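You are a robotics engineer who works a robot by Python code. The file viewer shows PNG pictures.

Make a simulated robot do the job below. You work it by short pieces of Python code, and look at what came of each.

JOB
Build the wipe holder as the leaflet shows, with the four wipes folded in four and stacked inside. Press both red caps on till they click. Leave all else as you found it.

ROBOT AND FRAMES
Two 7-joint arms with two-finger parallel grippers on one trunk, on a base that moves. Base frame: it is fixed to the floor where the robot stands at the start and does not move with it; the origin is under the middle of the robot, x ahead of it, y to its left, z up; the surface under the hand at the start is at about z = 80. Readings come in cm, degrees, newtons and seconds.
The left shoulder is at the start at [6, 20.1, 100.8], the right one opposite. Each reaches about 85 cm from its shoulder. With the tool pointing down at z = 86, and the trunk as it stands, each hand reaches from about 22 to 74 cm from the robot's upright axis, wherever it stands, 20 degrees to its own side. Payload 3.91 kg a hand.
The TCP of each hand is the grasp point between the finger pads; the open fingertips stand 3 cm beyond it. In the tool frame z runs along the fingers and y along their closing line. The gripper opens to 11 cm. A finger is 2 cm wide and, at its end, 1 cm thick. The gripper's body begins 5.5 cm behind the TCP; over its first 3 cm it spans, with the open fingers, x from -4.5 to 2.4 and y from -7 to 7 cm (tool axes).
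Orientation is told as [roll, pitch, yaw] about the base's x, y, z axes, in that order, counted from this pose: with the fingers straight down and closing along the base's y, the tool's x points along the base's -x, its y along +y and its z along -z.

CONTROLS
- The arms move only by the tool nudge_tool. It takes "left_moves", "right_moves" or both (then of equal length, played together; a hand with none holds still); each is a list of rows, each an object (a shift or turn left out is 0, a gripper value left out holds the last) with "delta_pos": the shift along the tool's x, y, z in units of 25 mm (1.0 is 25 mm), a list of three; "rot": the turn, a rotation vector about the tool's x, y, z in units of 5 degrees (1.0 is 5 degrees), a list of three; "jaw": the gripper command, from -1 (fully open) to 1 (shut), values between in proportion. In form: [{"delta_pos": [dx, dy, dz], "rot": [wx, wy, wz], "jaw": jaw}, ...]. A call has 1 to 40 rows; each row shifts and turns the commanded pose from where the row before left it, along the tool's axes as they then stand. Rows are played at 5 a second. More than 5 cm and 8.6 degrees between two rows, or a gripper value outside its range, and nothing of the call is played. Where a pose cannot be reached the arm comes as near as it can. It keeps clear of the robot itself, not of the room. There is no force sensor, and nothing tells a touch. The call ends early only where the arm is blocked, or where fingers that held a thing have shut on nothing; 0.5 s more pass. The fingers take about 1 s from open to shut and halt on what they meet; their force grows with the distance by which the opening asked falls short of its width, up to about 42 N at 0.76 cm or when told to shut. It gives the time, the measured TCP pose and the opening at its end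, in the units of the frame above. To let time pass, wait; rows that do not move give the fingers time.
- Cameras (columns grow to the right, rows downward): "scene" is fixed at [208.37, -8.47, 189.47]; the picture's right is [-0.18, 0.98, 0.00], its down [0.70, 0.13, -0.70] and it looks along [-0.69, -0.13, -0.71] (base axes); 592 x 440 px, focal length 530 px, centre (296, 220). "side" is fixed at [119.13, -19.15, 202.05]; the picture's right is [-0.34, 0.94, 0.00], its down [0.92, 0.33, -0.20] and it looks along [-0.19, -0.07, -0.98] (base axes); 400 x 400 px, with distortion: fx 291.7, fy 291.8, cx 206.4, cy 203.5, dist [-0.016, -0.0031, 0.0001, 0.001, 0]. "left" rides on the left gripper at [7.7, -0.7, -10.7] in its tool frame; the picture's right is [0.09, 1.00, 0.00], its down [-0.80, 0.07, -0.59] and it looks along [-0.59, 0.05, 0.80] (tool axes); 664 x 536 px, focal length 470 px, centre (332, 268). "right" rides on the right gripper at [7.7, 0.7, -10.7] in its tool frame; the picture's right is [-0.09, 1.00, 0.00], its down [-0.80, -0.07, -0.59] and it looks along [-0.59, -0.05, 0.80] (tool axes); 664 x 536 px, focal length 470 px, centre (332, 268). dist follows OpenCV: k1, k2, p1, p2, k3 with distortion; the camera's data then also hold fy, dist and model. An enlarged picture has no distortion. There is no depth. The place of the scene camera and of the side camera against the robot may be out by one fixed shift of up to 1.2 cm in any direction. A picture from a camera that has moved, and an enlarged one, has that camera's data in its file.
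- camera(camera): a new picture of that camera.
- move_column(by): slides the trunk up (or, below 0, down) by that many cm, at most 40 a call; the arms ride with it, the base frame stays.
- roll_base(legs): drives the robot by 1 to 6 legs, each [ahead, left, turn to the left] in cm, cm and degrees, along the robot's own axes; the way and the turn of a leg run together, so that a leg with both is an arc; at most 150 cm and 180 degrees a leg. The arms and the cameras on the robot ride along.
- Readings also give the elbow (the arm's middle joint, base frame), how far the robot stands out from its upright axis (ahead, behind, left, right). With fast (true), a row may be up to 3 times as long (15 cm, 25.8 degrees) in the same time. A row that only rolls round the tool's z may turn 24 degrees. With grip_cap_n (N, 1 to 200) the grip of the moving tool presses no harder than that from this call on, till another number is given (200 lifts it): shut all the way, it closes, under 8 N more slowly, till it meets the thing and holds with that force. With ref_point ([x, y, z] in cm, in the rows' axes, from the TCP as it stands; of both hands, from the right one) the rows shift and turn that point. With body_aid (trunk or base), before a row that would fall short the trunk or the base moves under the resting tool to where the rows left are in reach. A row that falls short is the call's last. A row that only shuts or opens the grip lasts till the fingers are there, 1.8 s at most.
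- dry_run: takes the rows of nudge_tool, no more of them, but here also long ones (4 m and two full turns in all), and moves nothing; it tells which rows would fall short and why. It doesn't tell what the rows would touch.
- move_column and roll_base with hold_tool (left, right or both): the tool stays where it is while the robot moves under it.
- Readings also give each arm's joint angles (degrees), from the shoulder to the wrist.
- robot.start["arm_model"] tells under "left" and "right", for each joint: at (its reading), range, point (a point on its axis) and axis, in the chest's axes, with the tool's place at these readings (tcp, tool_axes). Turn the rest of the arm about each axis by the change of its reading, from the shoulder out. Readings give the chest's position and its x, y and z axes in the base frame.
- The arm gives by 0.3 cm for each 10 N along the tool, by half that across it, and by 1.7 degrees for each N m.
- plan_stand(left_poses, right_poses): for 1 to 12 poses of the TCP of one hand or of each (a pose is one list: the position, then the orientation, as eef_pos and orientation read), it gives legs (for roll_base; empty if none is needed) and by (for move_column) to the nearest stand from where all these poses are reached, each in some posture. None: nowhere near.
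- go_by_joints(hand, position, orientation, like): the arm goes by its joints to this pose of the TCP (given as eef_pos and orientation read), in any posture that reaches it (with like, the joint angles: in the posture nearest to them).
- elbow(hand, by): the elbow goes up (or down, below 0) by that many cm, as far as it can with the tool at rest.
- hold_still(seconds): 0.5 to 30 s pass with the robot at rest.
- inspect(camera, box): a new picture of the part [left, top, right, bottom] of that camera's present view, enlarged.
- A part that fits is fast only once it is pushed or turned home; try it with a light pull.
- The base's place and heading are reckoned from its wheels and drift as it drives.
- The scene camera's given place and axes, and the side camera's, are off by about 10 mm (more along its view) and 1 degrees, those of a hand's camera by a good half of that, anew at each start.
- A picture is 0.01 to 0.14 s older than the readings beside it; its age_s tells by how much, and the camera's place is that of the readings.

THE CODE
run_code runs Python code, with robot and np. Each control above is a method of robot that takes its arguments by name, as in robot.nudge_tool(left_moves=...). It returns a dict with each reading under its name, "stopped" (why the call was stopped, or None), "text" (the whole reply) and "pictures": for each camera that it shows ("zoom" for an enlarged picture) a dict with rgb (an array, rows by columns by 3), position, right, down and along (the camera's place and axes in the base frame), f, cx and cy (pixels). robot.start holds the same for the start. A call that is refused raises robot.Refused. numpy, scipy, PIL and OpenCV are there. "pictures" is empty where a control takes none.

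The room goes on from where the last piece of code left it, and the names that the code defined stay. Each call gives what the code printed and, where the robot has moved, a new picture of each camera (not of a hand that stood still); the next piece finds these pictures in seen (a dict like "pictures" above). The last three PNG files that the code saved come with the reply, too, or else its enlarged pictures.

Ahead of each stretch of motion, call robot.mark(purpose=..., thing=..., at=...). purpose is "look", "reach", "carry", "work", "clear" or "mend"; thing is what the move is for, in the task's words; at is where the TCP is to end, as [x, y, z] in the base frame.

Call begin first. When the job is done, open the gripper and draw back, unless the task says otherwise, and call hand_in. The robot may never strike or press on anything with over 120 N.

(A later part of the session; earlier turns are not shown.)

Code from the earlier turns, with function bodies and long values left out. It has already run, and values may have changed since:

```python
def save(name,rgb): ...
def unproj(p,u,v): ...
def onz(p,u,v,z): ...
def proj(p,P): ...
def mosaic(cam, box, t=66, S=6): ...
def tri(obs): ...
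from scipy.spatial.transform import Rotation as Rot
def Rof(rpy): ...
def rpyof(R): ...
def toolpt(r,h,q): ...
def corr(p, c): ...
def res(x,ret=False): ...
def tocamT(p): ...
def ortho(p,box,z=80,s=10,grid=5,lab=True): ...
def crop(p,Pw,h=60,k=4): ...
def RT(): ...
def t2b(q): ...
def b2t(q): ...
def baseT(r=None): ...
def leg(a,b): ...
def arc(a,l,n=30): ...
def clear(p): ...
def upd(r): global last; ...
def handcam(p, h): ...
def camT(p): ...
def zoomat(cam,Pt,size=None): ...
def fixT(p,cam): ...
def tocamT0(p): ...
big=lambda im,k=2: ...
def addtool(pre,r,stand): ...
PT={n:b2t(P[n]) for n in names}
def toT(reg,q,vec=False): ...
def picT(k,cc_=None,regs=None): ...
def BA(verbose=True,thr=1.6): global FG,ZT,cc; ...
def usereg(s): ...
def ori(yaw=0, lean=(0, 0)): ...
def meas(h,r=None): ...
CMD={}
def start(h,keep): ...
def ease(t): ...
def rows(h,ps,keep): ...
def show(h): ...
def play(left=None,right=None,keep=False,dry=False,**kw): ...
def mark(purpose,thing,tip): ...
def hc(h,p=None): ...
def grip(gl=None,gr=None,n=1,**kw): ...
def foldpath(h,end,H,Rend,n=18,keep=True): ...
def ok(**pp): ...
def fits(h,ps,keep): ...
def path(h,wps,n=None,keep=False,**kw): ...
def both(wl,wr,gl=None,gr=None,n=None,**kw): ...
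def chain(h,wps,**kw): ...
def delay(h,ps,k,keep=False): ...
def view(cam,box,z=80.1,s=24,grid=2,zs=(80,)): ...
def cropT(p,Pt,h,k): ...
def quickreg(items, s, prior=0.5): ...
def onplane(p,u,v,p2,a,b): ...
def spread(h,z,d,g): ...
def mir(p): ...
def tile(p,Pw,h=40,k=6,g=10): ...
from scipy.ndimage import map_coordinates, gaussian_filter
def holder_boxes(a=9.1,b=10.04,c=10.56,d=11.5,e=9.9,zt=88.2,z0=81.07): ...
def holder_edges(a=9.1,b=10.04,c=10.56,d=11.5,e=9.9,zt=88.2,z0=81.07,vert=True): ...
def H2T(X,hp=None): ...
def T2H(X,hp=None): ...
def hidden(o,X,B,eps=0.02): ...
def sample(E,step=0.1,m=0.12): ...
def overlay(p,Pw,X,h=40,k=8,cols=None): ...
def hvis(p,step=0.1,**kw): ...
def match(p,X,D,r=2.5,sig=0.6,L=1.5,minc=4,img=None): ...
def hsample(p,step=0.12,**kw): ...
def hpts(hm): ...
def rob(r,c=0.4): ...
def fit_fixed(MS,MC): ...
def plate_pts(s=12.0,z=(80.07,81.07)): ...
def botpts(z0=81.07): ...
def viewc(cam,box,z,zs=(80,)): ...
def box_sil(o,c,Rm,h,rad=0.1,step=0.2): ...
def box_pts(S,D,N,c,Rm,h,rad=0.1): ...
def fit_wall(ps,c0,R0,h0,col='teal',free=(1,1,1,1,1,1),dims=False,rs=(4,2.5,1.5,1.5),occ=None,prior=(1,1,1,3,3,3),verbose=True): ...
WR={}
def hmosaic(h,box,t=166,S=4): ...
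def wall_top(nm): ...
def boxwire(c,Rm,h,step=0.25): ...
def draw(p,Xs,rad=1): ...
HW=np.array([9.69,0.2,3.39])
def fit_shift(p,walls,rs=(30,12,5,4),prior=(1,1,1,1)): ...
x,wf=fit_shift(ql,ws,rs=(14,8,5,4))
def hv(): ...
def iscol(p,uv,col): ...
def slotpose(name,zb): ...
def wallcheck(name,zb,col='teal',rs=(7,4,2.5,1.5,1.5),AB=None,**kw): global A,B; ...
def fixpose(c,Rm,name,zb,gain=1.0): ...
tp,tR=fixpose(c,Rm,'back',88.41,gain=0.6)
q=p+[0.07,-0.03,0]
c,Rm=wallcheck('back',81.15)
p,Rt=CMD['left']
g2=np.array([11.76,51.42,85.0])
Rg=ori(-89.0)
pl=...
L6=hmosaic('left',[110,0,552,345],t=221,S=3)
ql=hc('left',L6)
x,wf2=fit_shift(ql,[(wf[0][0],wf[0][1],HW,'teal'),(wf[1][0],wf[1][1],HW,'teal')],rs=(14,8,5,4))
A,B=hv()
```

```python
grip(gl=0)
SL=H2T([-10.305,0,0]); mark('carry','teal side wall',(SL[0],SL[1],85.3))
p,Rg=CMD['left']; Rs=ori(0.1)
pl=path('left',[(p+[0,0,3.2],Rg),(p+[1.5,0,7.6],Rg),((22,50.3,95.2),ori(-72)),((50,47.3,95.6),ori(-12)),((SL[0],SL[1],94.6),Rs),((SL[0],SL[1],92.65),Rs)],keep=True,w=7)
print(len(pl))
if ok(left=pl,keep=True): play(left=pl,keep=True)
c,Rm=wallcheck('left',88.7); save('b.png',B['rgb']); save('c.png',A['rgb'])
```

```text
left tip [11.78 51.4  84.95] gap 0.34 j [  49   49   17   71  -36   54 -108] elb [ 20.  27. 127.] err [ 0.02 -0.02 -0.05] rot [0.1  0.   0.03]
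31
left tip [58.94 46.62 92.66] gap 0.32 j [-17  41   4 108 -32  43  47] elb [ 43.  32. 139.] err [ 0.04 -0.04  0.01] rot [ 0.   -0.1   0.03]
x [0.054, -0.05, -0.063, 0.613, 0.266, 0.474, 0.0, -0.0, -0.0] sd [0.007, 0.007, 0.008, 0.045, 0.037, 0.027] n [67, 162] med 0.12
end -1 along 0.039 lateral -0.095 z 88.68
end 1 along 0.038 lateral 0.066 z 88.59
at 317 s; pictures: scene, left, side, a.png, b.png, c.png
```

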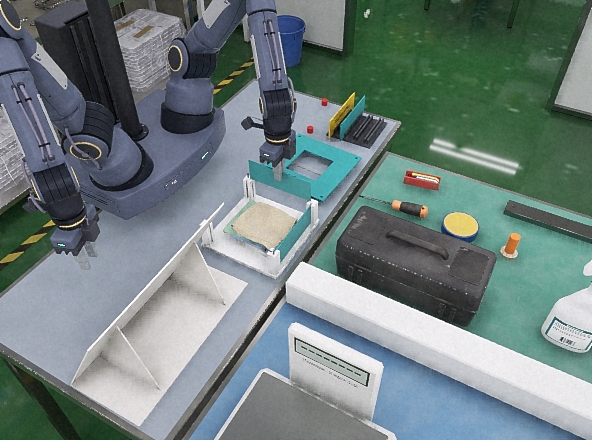

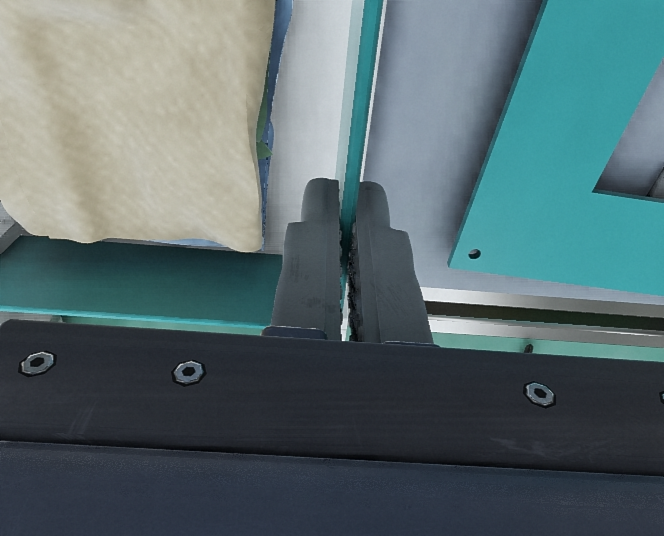

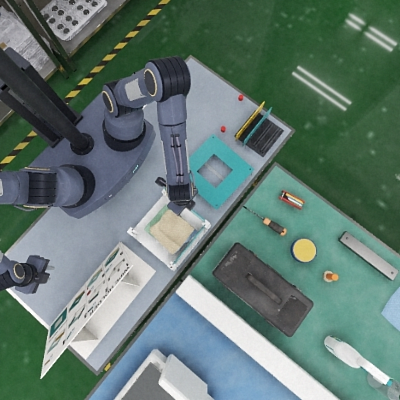

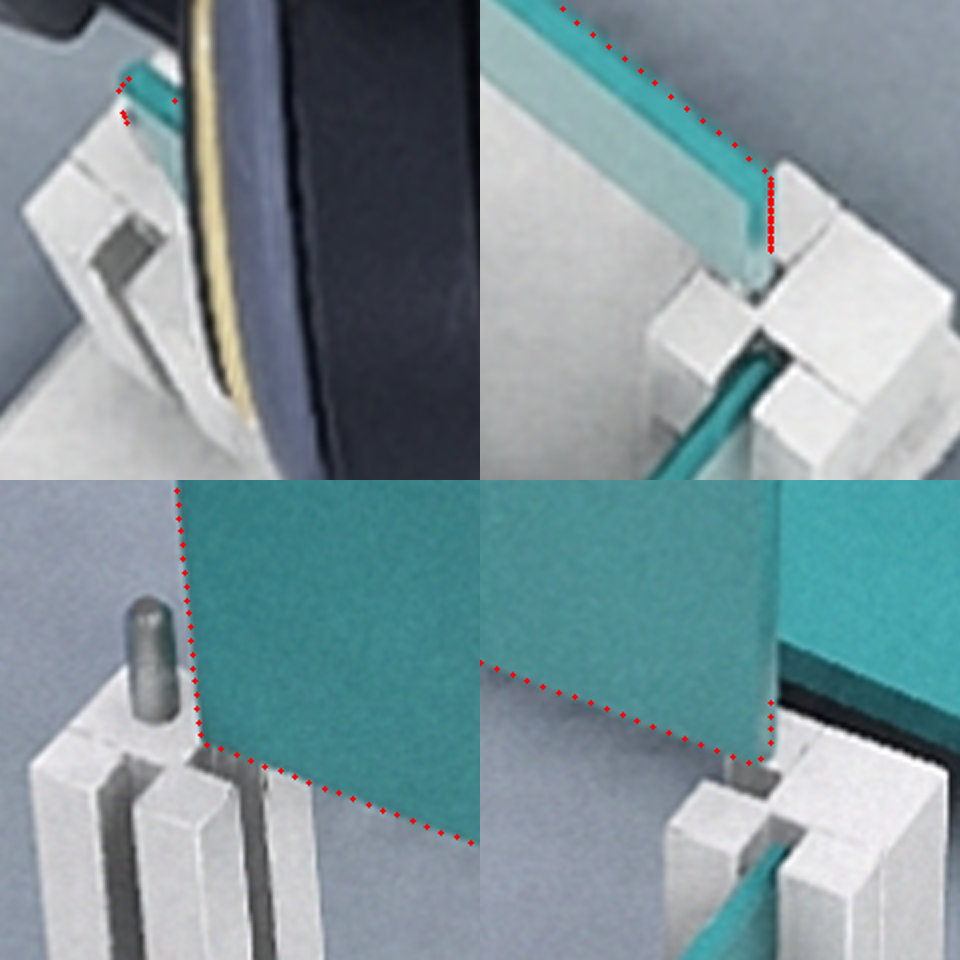

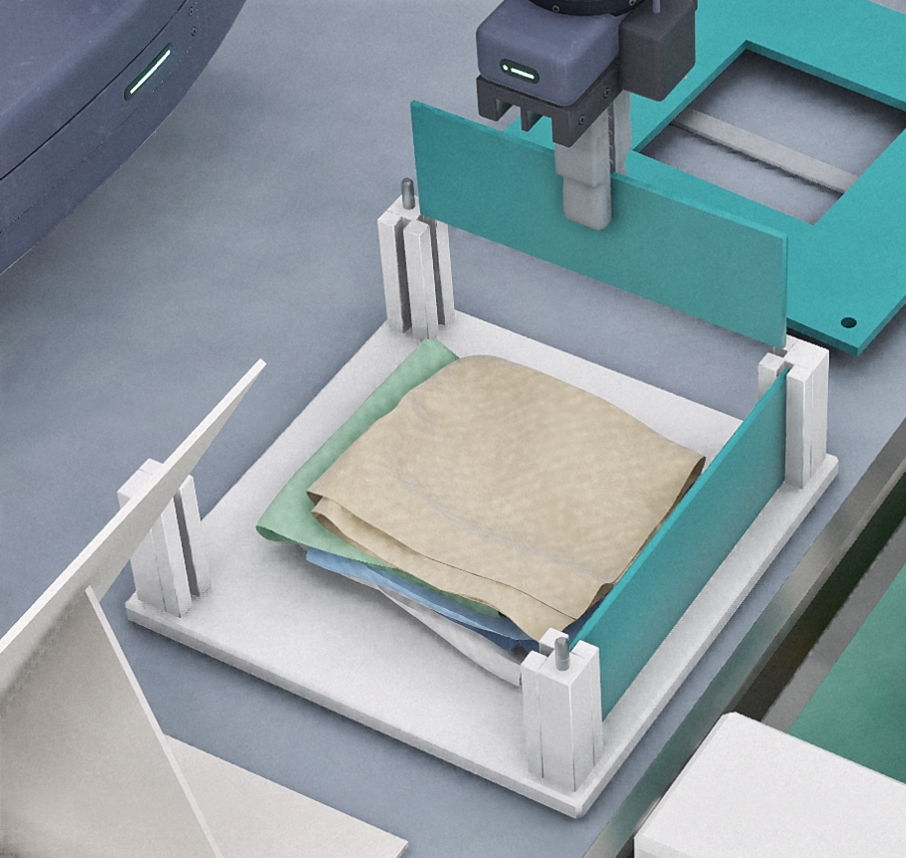

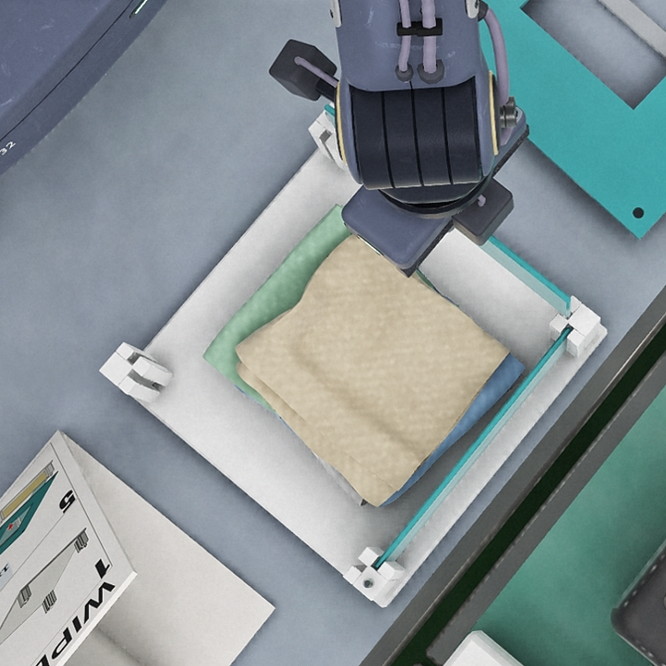

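```python
def iscol(p,uv,col):
    im=p['_f']; v=np.stack([map_coordinates(im[...,k],[uv[:,1],uv[:,0]],order=1,mode='nearest') for k in range(3)],1)
    r,g,b=v.T; s=v.sum(1)+1
    return ((g-r)/s>0.035)&((g-b)/s>-0.018)&((g-b)/s<0.04) if col=='teal' else (((r+g)/2-b)/s>0.10)
c,Rm=wallcheck('left',88.7,AB=(A,B))
tp,tR=fixpose(c,Rm,'left',88.4,gain=0.85); print(tp)
play(left=path('left',[(tp,tR)],keep=True,n=3),keep=True)
c,Rm=wallcheck('left',88.4)
```

```text
x [0.097, -0.089, -0.015, 0.436, 0.253, 0.478, 0.0, -0.0, -0.0] sd [0.006, 0.004, 0.005, 0.041, 0.034, 0.024] n [118, 131] med 0.18
end -1 along 0.083 lateral -0.144 z 88.73
end 1 along 0.082 lateral 0.018 z 88.64
[58.8  46.56 92.36]
left tip [58.83 46.52 92.32] gap 0.32 j [-17  41   4 108 -33  42  47] elb [ 43.  32. 139.] err [ 0.03 -0.04 -0.04] rot [-0.02 -0.13 -0.06]
x [0.041, 0.058, -0.095, 0.079, -0.262, -0.334, 0.0, -0.0, -0.0] sd [0.006, 0.003, 0.005, 0.042, 0.036, 0.024] n [120, 116] med 0.12
end -1 along 0.057 lateral 0.119 z 88.26
end 1 along 0.057 lateral 0.006 z 88.35
at 318 s; pictures: scene, left, side, a.png
```

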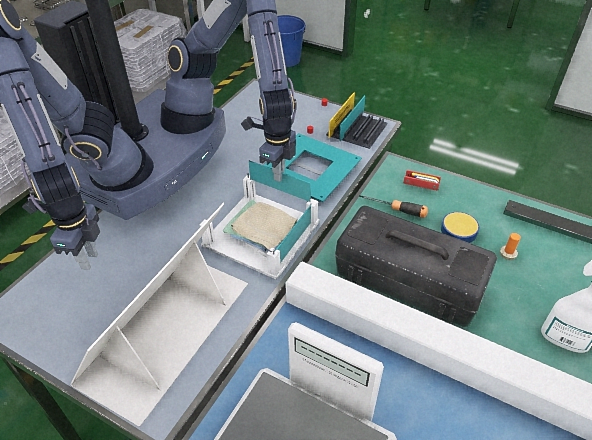

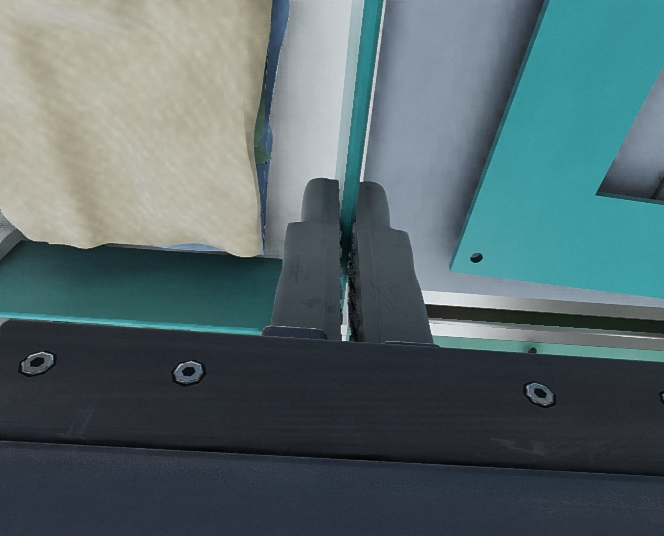

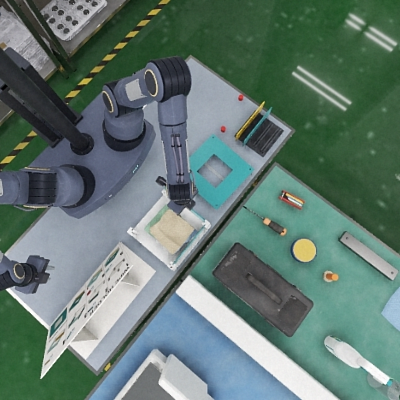

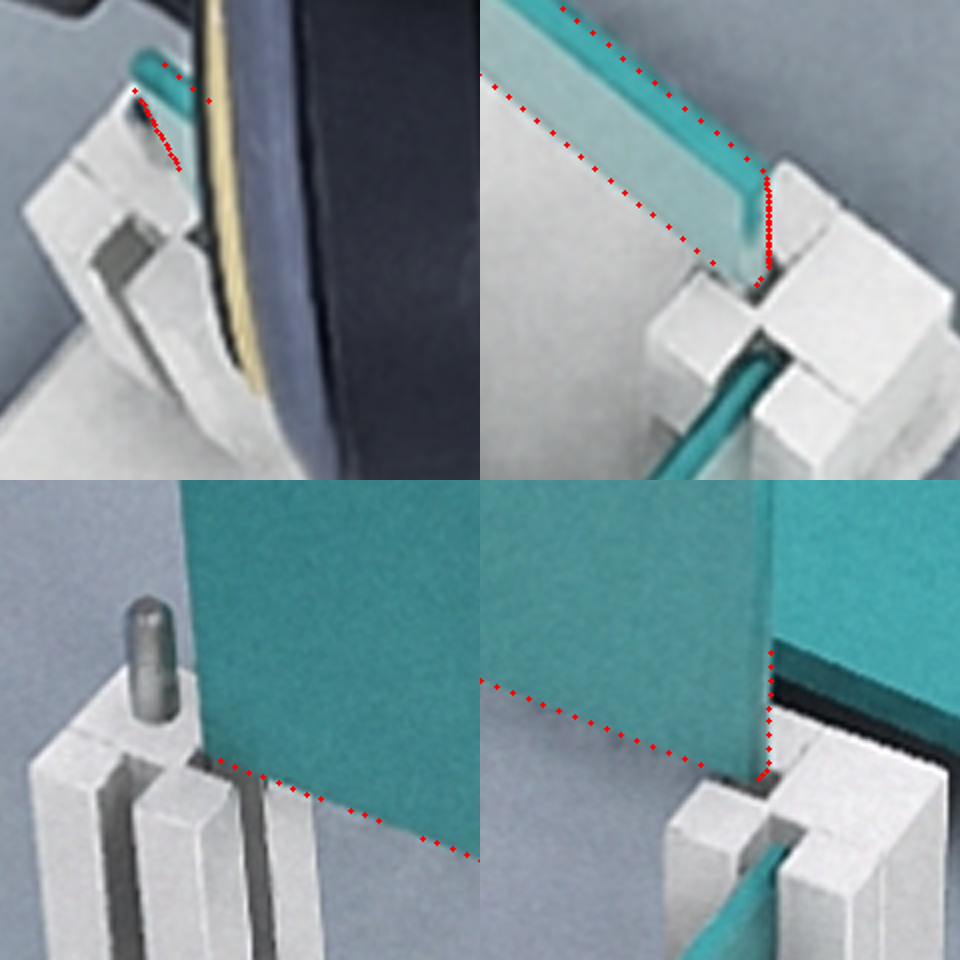

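```python
def iscol(p,uv,col):
    im=p['_f']; v=np.stack([map_coordinates(im[...,k],[uv[:,1],uv[:,0]],order=1,mode='nearest') for k in range(3)],1)
    r,g,b=v.T; s=v.sum(1)+1
    if col!='teal': return ((r+g)/2-b)/s>0.10
    return (((g-r)/s>0.035)&((g-b)/s>-0.018)&((g-b)/s<0.04))|((((g+b)/2-r)/s>0.09)&(np.abs(g-b)/s<0.05))
for rs in((7,4,2.5,1.5,1.5),(3,2,1.5,1.5)):
    c,Rm=wallcheck('left',88.35,AB=(A,B),rs=rs)
c0,R0=slotpose('left',88.32)
def silpts(p,c,Rm,h=HW): S,D,N=box_sil(p['position'],c,Rm,h,step=0.1); return box_pts(S,D,N,c,Rm,h)
T=[overlay(A,e,[silpts(A,c0,R0)],20,12) for e in ((58.9,37.2,92),(58.9,56,91))]
T2=[overlay(B,e,[silpts(B,c0,R0)],30,8) for e in ((58.9,37.2,88.6),(58.9,56,88.6))]
save('b.png',np.vstack([np.hstack(T),np.hstack(T2)]))
L7=hmosaic('left',[0,0,664,345],t=221,S=3); ql=hc('left',L7)
LID=(np.array([38.26,45.22,81.75]),Rot.from_euler('z',-3.9,degrees=True).as_matrix(),np.array([12,12,0.25]))
save('c.png',draw(ql,[np.vstack([boxwire(*LID),plate_pts(z=(81.07,)),boxwire(slotpose('back',81.1)[0],slotpose('back',81.1)[1],HW)]),silpts(ql,c0-[0,0,0.27],R0)],2))
```

```text
x [-0.038, 0.035, -0.024, 0.142, 0.004, -0.077, 0.0, -0.0, -0.0] sd [0.005, 0.004, 0.005, 0.038, 0.036, 0.026] n [112, 161] med 0.14
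end -1 along -0.038 lateral 0.056 z 88.33
end 1 along -0.038 lateral 0.030 z 88.33
x [-0.038, 0.035, -0.024, 0.142, 0.004, -0.077, 0.0, -0.0, -0.0] sd [0.005, 0.004, 0.005, 0.038, 0.036, 0.026] n [112, 161] med 0.14
end -1 along -0.038 lateral 0.056 z 88.33
end 1 along -0.038 lateral 0.030 z 88.33
at 318 s; pictures: a.png, b.png, c.png
```

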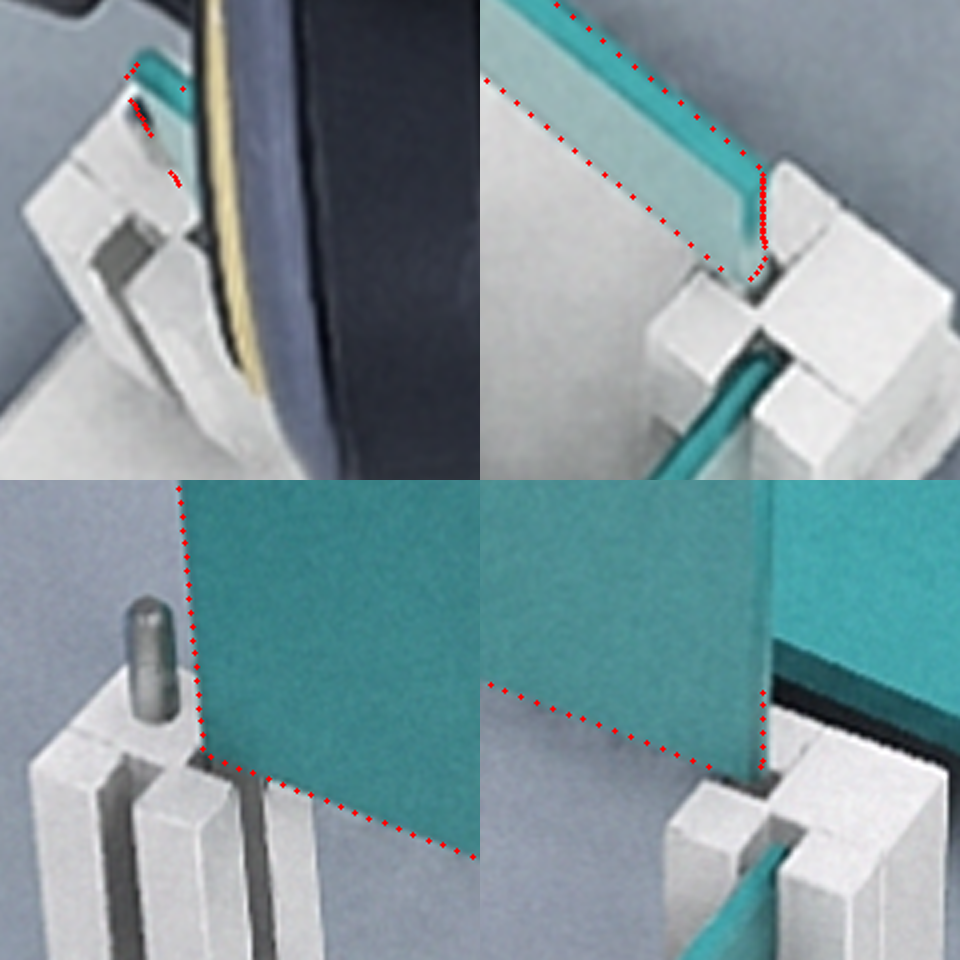

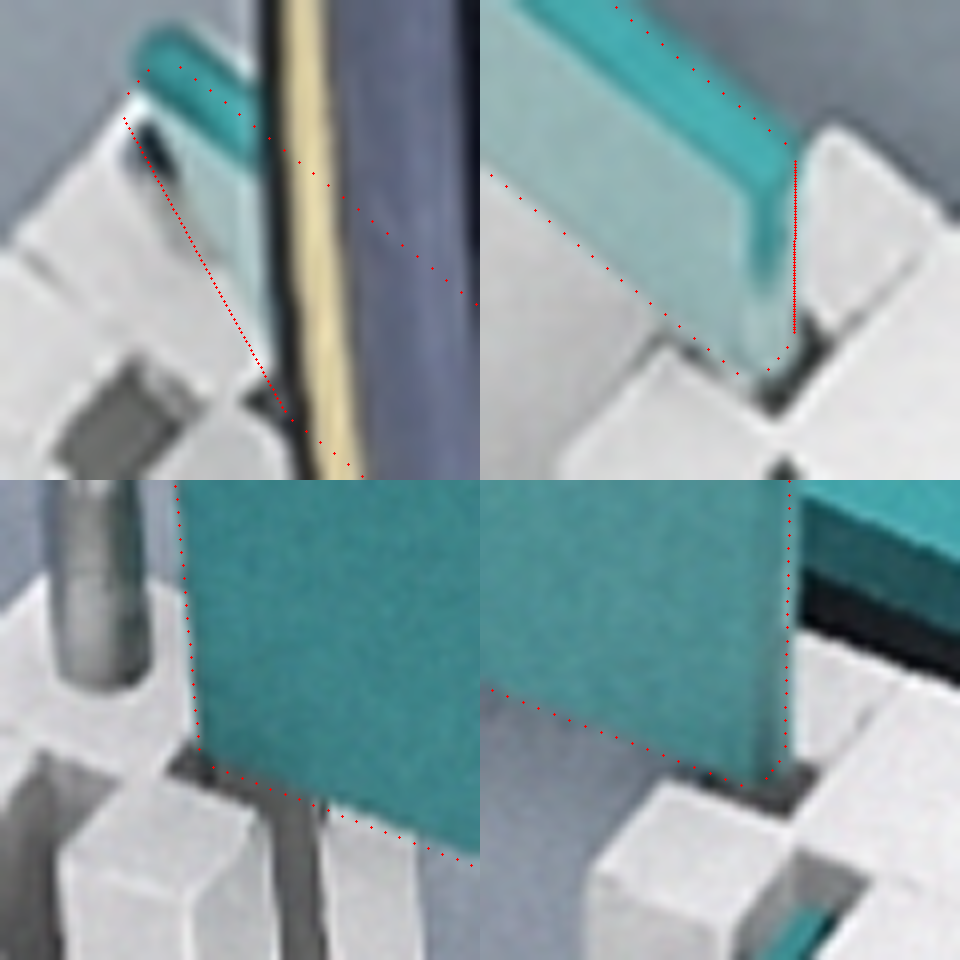

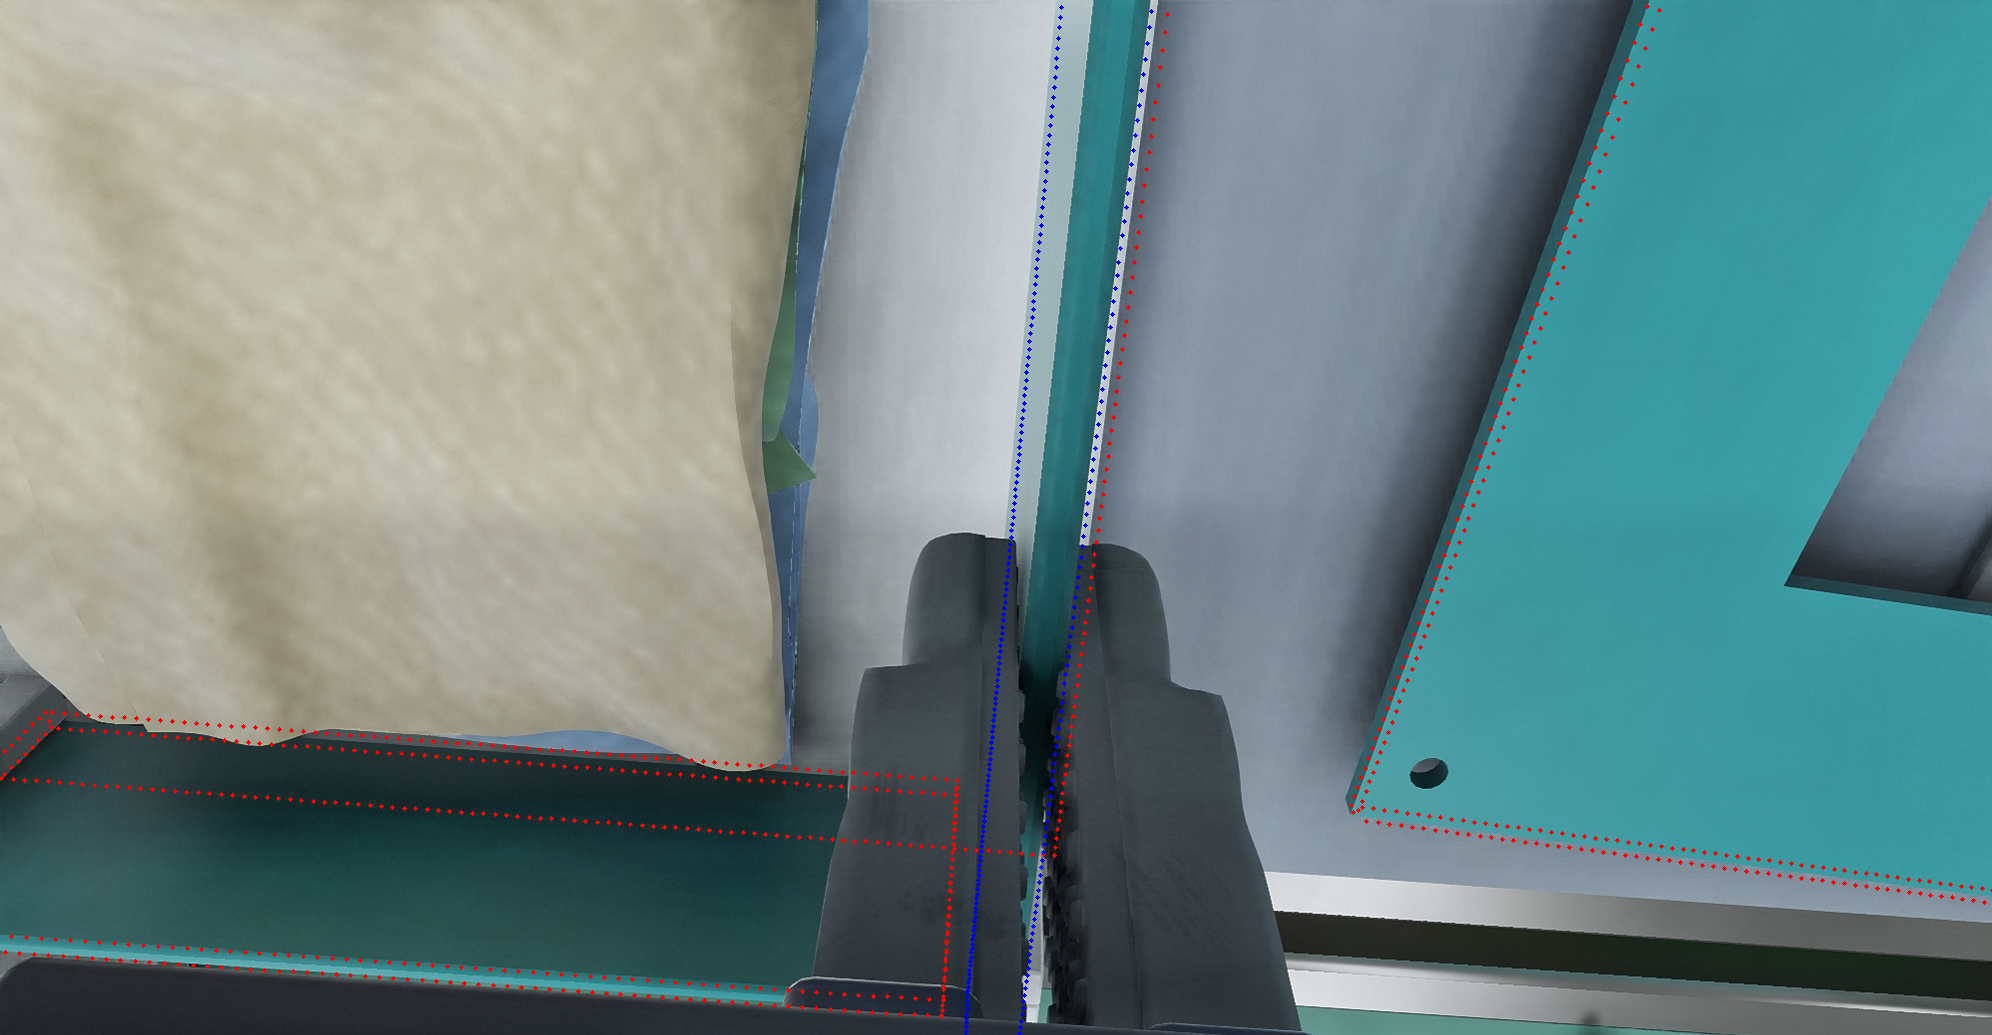

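```python
p,Rt=CMD['left']; tR=Rot.from_euler('z',0.27,degrees=True).as_matrix()@Rt; tp=p+[0.06,0,0]
mark('work','teal side wall',(tp[0],tp[1],85.2))
play(left=[(tp+[0,0,0.04],tR,0),(tp+[0,0,0.04],tR,0),(tp-[0,0,0.08],tR,0),(tp-[0,0,0.3],tR,0),(tp-[0,0,0.55],tR,0)],keep=True)
c,Rm=wallcheck('left',87.8,rs=(3,2,1.5,1.5))
c0,R0=slotpose('left',87.8)
T=[overlay(A,e,[silpts(A,c0,R0)],20,12) for e in ((58.9,37.2,92),(58.9,56,91))]
T2=[overlay(B,e,[silpts(B,c0,R0)],30,8) for e in ((58.9,37.2,88.6),(58.9,56,88.6))]
save('a.png',np.vstack([np.hstack(T),np.hstack(T2)]))
```

```text
left tip [58.87 46.54 91.77] gap 0.32 j [-17  42   4 108 -33  41  47] elb [ 43.  32. 139.] err [ 0.01 -0.01 -0.04] rot [-0.02 -0.23 -0.33]
x [0.02, -0.036, 0.033, 0.062, 0.158, 0.154, 0.0, 0.0, -0.0] sd [0.005, 0.004, 0.005, 0.038, 0.035, 0.024] n [116, 152] med 0.13
end -1 along 0.011 lateral -0.058 z 87.86
end 1 along 0.011 lateral -0.006 z 87.81
at 319 s; pictures: scene, left, side, a.png
```

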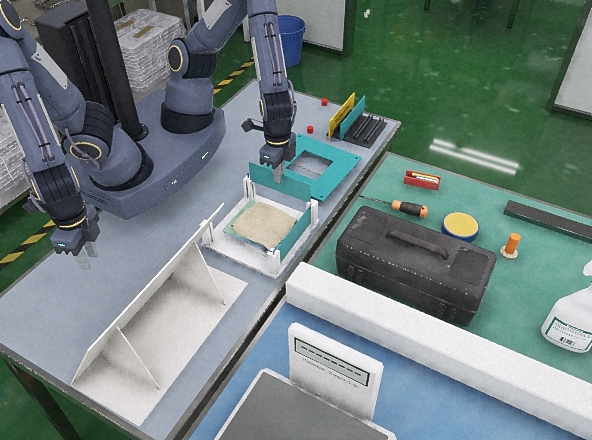

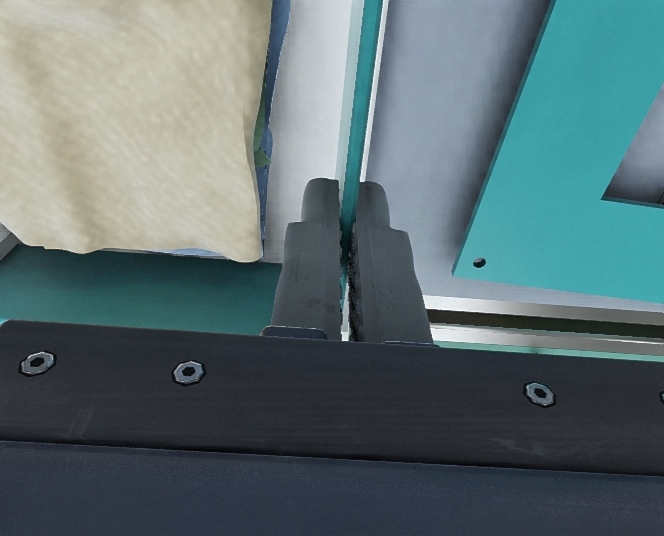

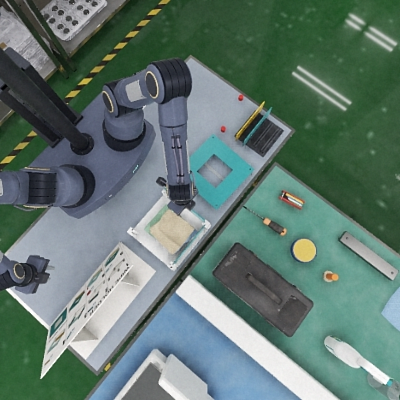

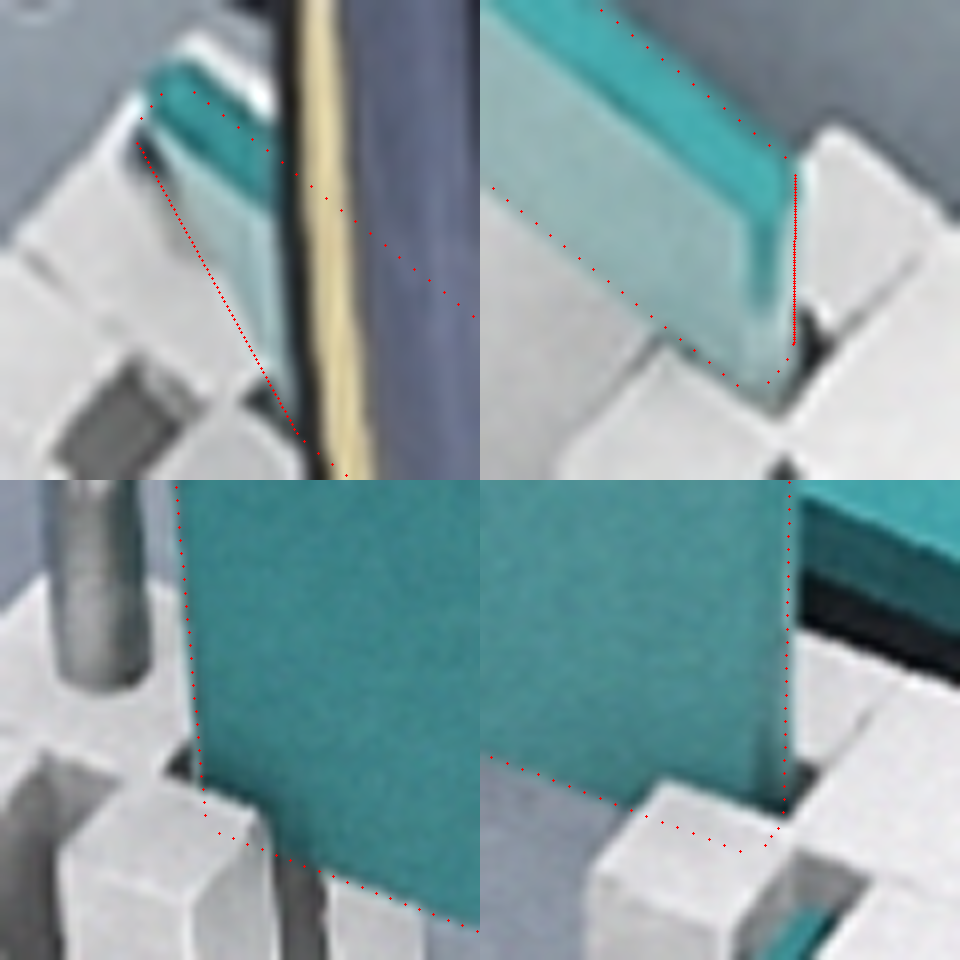

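```python
p,Rt=CMD['left']
play(left=path('left',[(p-[0,0,6.62],Rt)],keep=True,n=10),keep=True)
HW=np.array([9.73,0.2,3.4])
c,Rm=wallcheck('left',81.35,rs=(3,2,1.5,1.5)); save('b.png',B['rgb'])
```

```text
left tip [58.91 46.57 85.35] gap 0.32 j [-16  51   1 108 -38  32  51] elb [ 45.  36. 135.] err [0.05 0.01 0.16] rot [-0.22 -0.13 -0.23]
x [0.049, 0.043, -0.118, 0.187, -0.064, -0.09, 0.0, 0.0, -0.0] sd [0.009, 0.005, 0.006, 0.032, 0.046, 0.037] n [77, 142] med 0.08
end -1 along 0.052 lateral 0.070 z 81.22
end 1 along 0.052 lateral 0.039 z 81.24
at 321 s; pictures: scene, left, side, a.png, b.png
```

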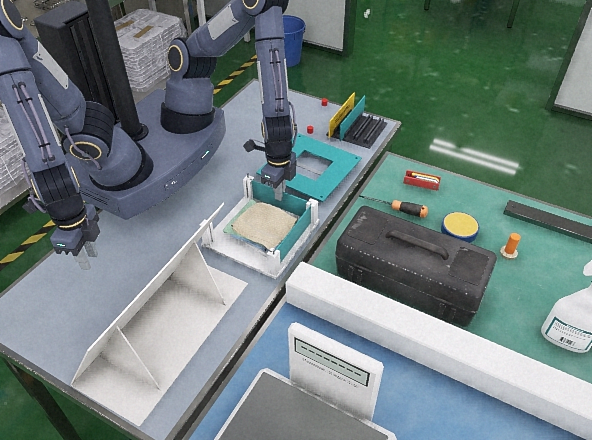

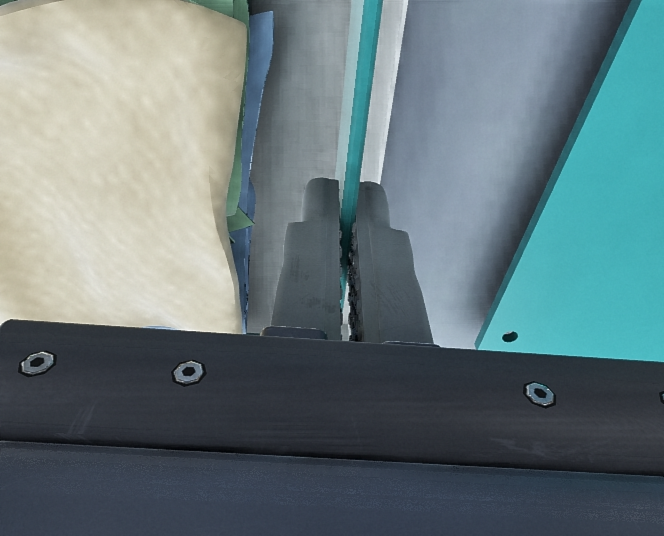

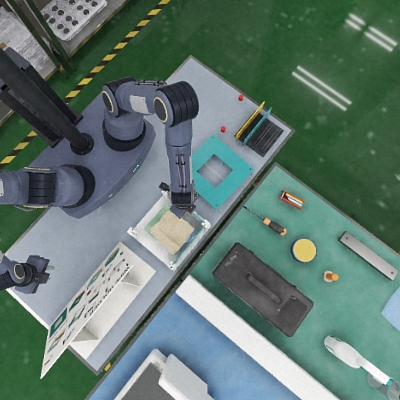

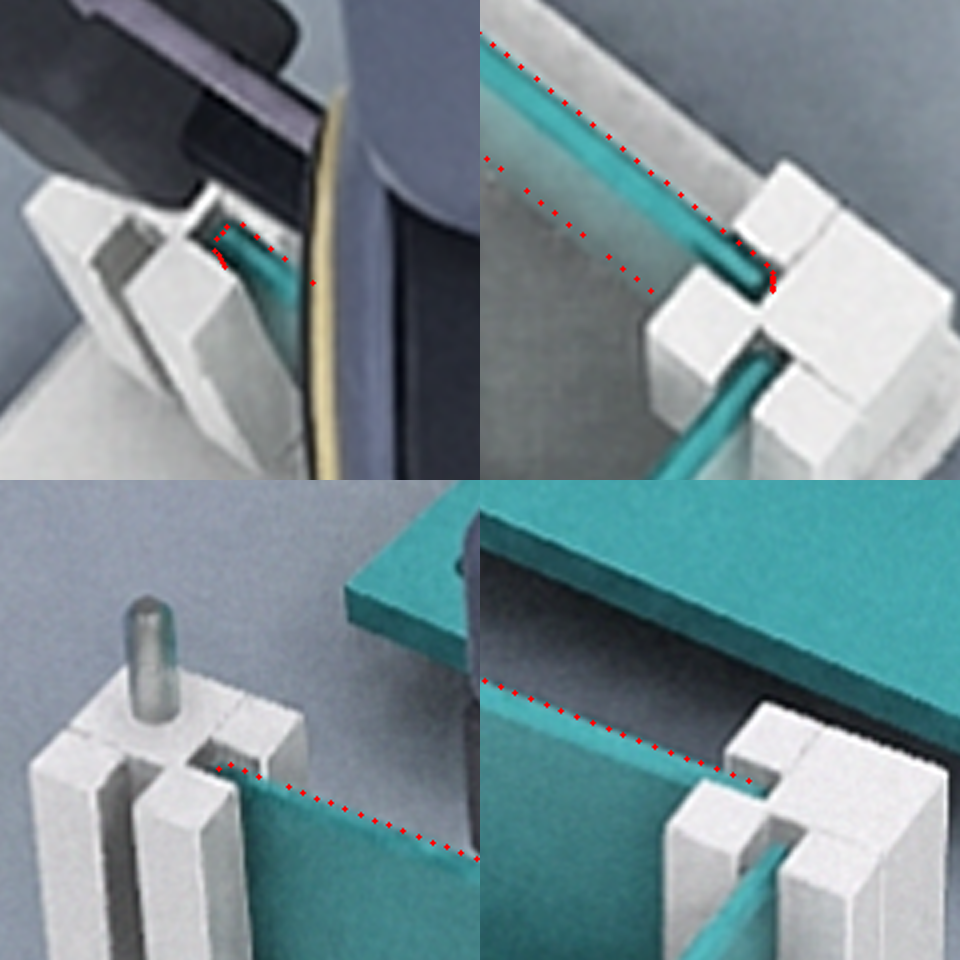

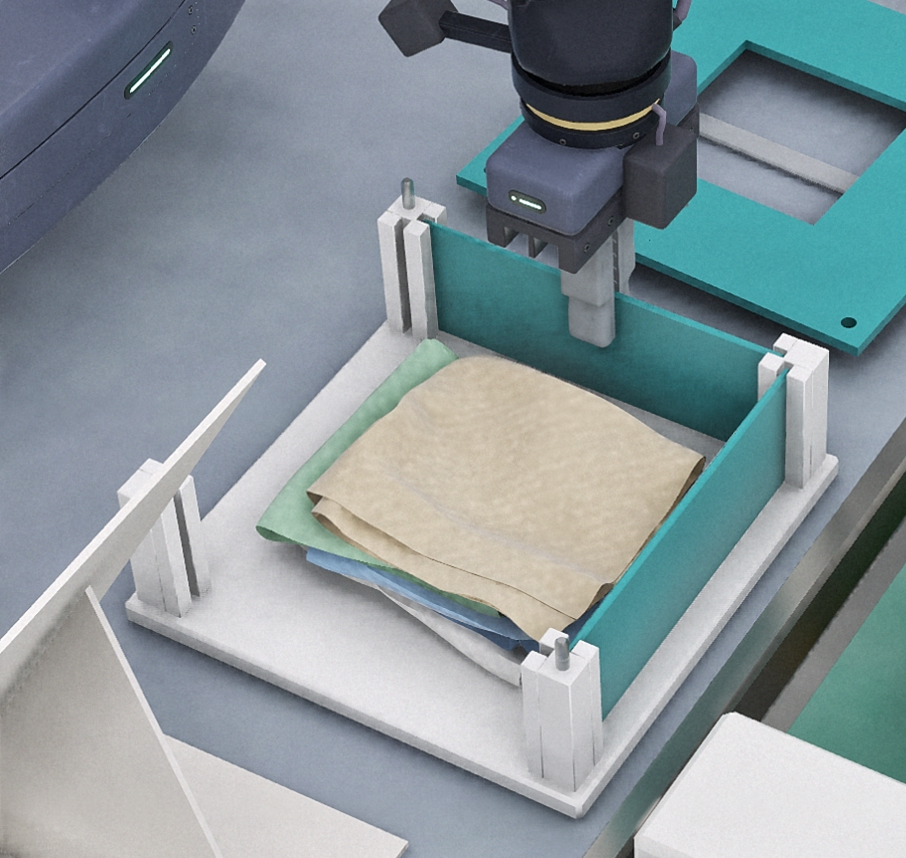

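```python
a=viewc('side',[78,30,98,56],107,zs=(80,)); b=viewc('scene',[78,30,98,56],107,zs=(80,))
print(PT['lf'])
lfp=np.array([PT['lf']+t*(np.array([85.9,33.5,80.1])-PT['lf']) for t in np.linspace(0,1,40)])
save('a.png',np.hstack([overlay(a,PT['lf'],lfp,60,4),overlay(b,PT['lf'],lfp,60,4)]))
p,Rm=meas('left'); p=p+[0,0,0.25]
def bodywire(p,Rm): return boxwire(p+Rm@[0,0,-11.2],Rm,np.array([2.4,7,2.7]),0.2)
a2=viewc('side',[48,36,70,58],101,zs=(92,)); b2=viewc('scene',[48,36,70,58],101,zs=(92,))
save('b.png',np.hstack([overlay(a2,p+[0,0,11],bodywire(p,Rm),160,2),overlay(b2,p+[0,0,11],bodywire(p,Rm),160,2)]))
save('c.png',ortho(a,[78,30,98,56],106.5,30,1))
print([ (j['range']) for j in robot.start['arm_model']['left']['joints']] if 'joints' in robot.start['arm_model']['left'] else robot.start['arm_model']['left'])
```

```text
[ 85.79  48.68 106.45]
{'at': [-34.76, 34.36, -6.16, 91.09, -15.32, 65.55, 37.06], 'range': [[-129.0, 129.0], [-84.0, 118.0], [-147.0, 147.0], [2.0, 152.0], [-164.0, 164.0], [-115.0, 115.0], [-172.0, 172.0]], 'point': [[5.87, 14.69, -15.1], [5.85, 20.22, 0.02], [10.54, 20.03, 9.0], [21.48, 19.59, 29.98], [28.74, 14.11, 25.87], [44.16, 2.46, 17.12], [44.17, 2.46, 10.12]], 'axis': [[-0.0014, 0.3436, 0.9391], [0.5706, 0.7715, -0.2815], [-0.4623, 0.0185, -0.8865], [0.4945, 0.8353, -0.2404], [-0.7271, 0.549, 0.4121], [0.6027, 0.798, 0.0003], [-0.0017, 0.0009, 1.0]], 'slides': [False, False, False, False, False, False, False], 'tcp': [44.2, 2.45, -3.38], 'tool_axes': [[-1.0, 0.0001, -0.0017], [0.0001, 1.0, -0.0009], [0.0017, -0.0009, -1.0]]}
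at 321 s; pictures: a.png, b.png, c.png
```

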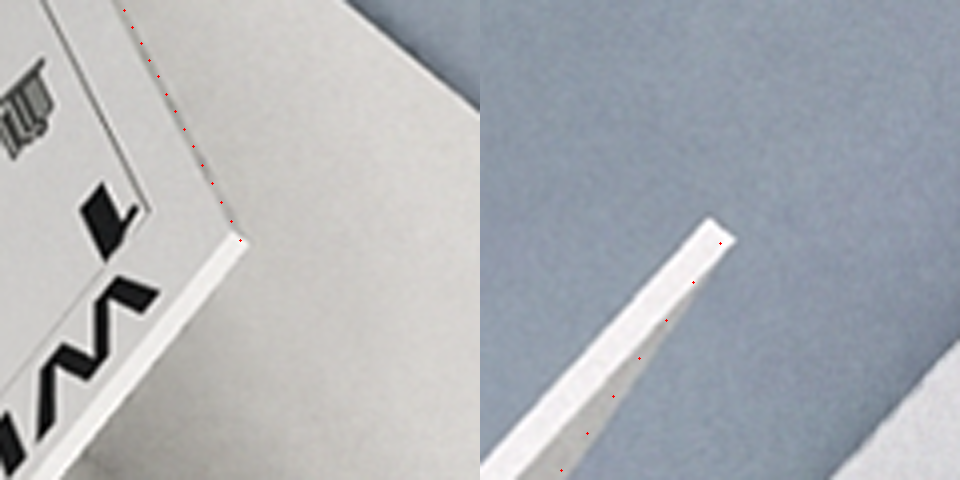

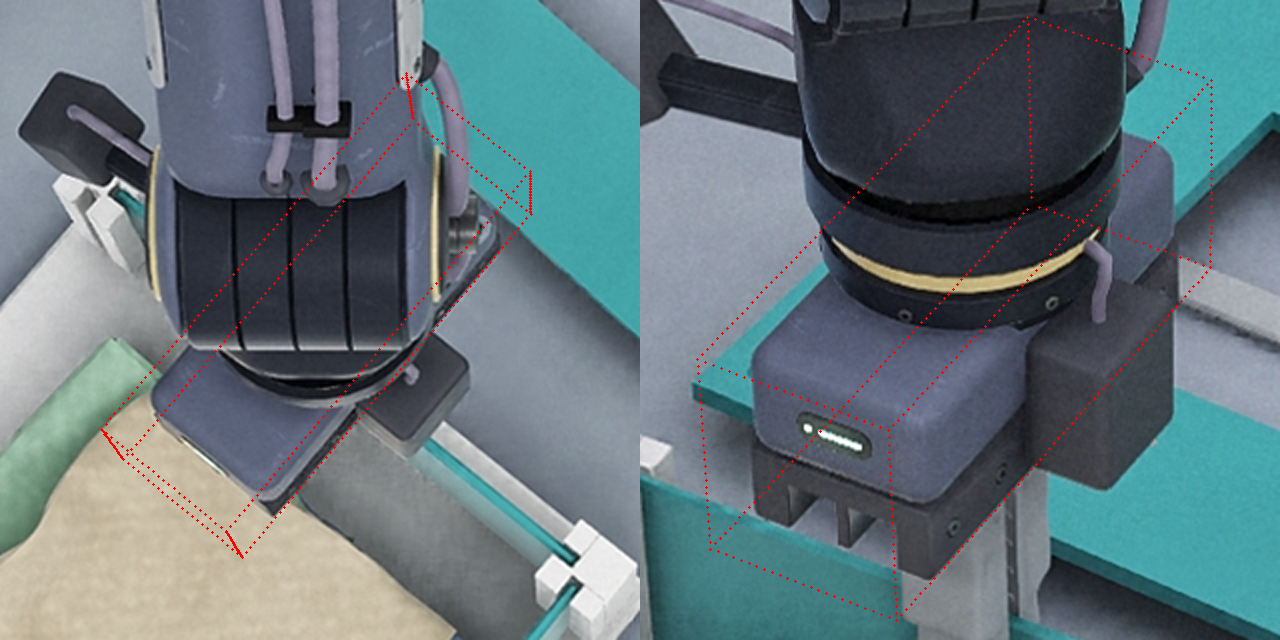

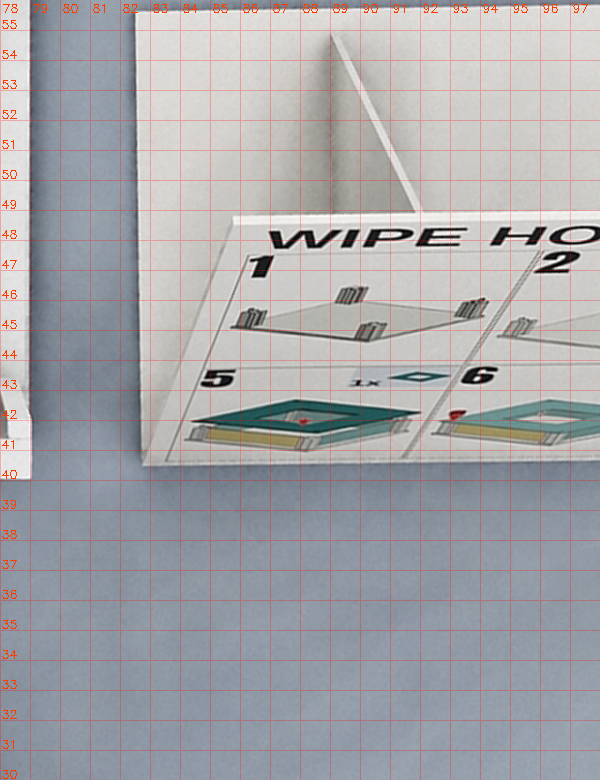

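```python
p,Rt=CMD['left']
mark('clear','teal side wall',p+[0,0,6])
play(left=[(p+[0,0,0.1],Rt,0.9),(p+[0,0,0.2],Rt,1.8),(p+[0,0,0.2],Rt,1.8)],keep=True)
g1=np.array([11.84,47.38,85.0]); Rg=ori(-89.0)
mark('reach','teal side wall',g1)
pl=path('left',[(p+[0,0,3.6],Rt),(p+[-3,0,6.6],ori(-6)),((36,47,93.2),ori(-48)),((15,47.4,91.5),ori(-86)),(g1+[0,0,3.6],Rg),(g1,Rg)],keep=True,w=7)
print(len(pl))
if ok(left=pl,keep=True): play(left=pl,keep=True)
L6=hmosaic('left',[110,0,552,345],t=221,S=3); ql=hc('left',L6)
yw=(wf2[0][0]+(WR['y'][0]-WR['t1'][0])*[1,1,0],wf2[0][1],HW,'yellow')
x,wf3=fit_shift(ql,[(wf2[0][0],wf2[0][1],HW,'teal'),yw],rs=(14,8,5,4),prior=(0.01,1,1,1)); print([w[0] for w in wf3])
save('a.png',draw(ql,[np.vstack([boxwire(*w) for w in wf3])],2))
```

```text
left tip [58.92 46.55 85.37] gap 1.82 j [-16  51   1 108 -38  32  51] elb [ 45.  36. 135.] err [ 0.06 -0.01 -0.02] rot [-0.22 -0.03 -0.23]
31
left tip [11.85 47.41 84.96] gap 1.82 j [  54   45   19   80  -38   50 -107] elb [ 19.  25. 129.] err [ 0.01  0.03 -0.04] rot [-0.1   0.2   0.13]
[-0.   -0.04 -0.11 -0.01] [46, 48] 0.09
[ 0.   -0.04 -0.11 -0.01] [52, 48] 0.09
[ 0.   -0.04 -0.11 -0.01] [52, 48] 0.09
[ 0.   -0.04 -0.11 -0.01] [52, 48] 0.09
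[array([11.86, 47.35, 84.  ]), array([11.89, 43.35, 84.  ])]
at 329 s; pictures: scene, left, side, a.png
```

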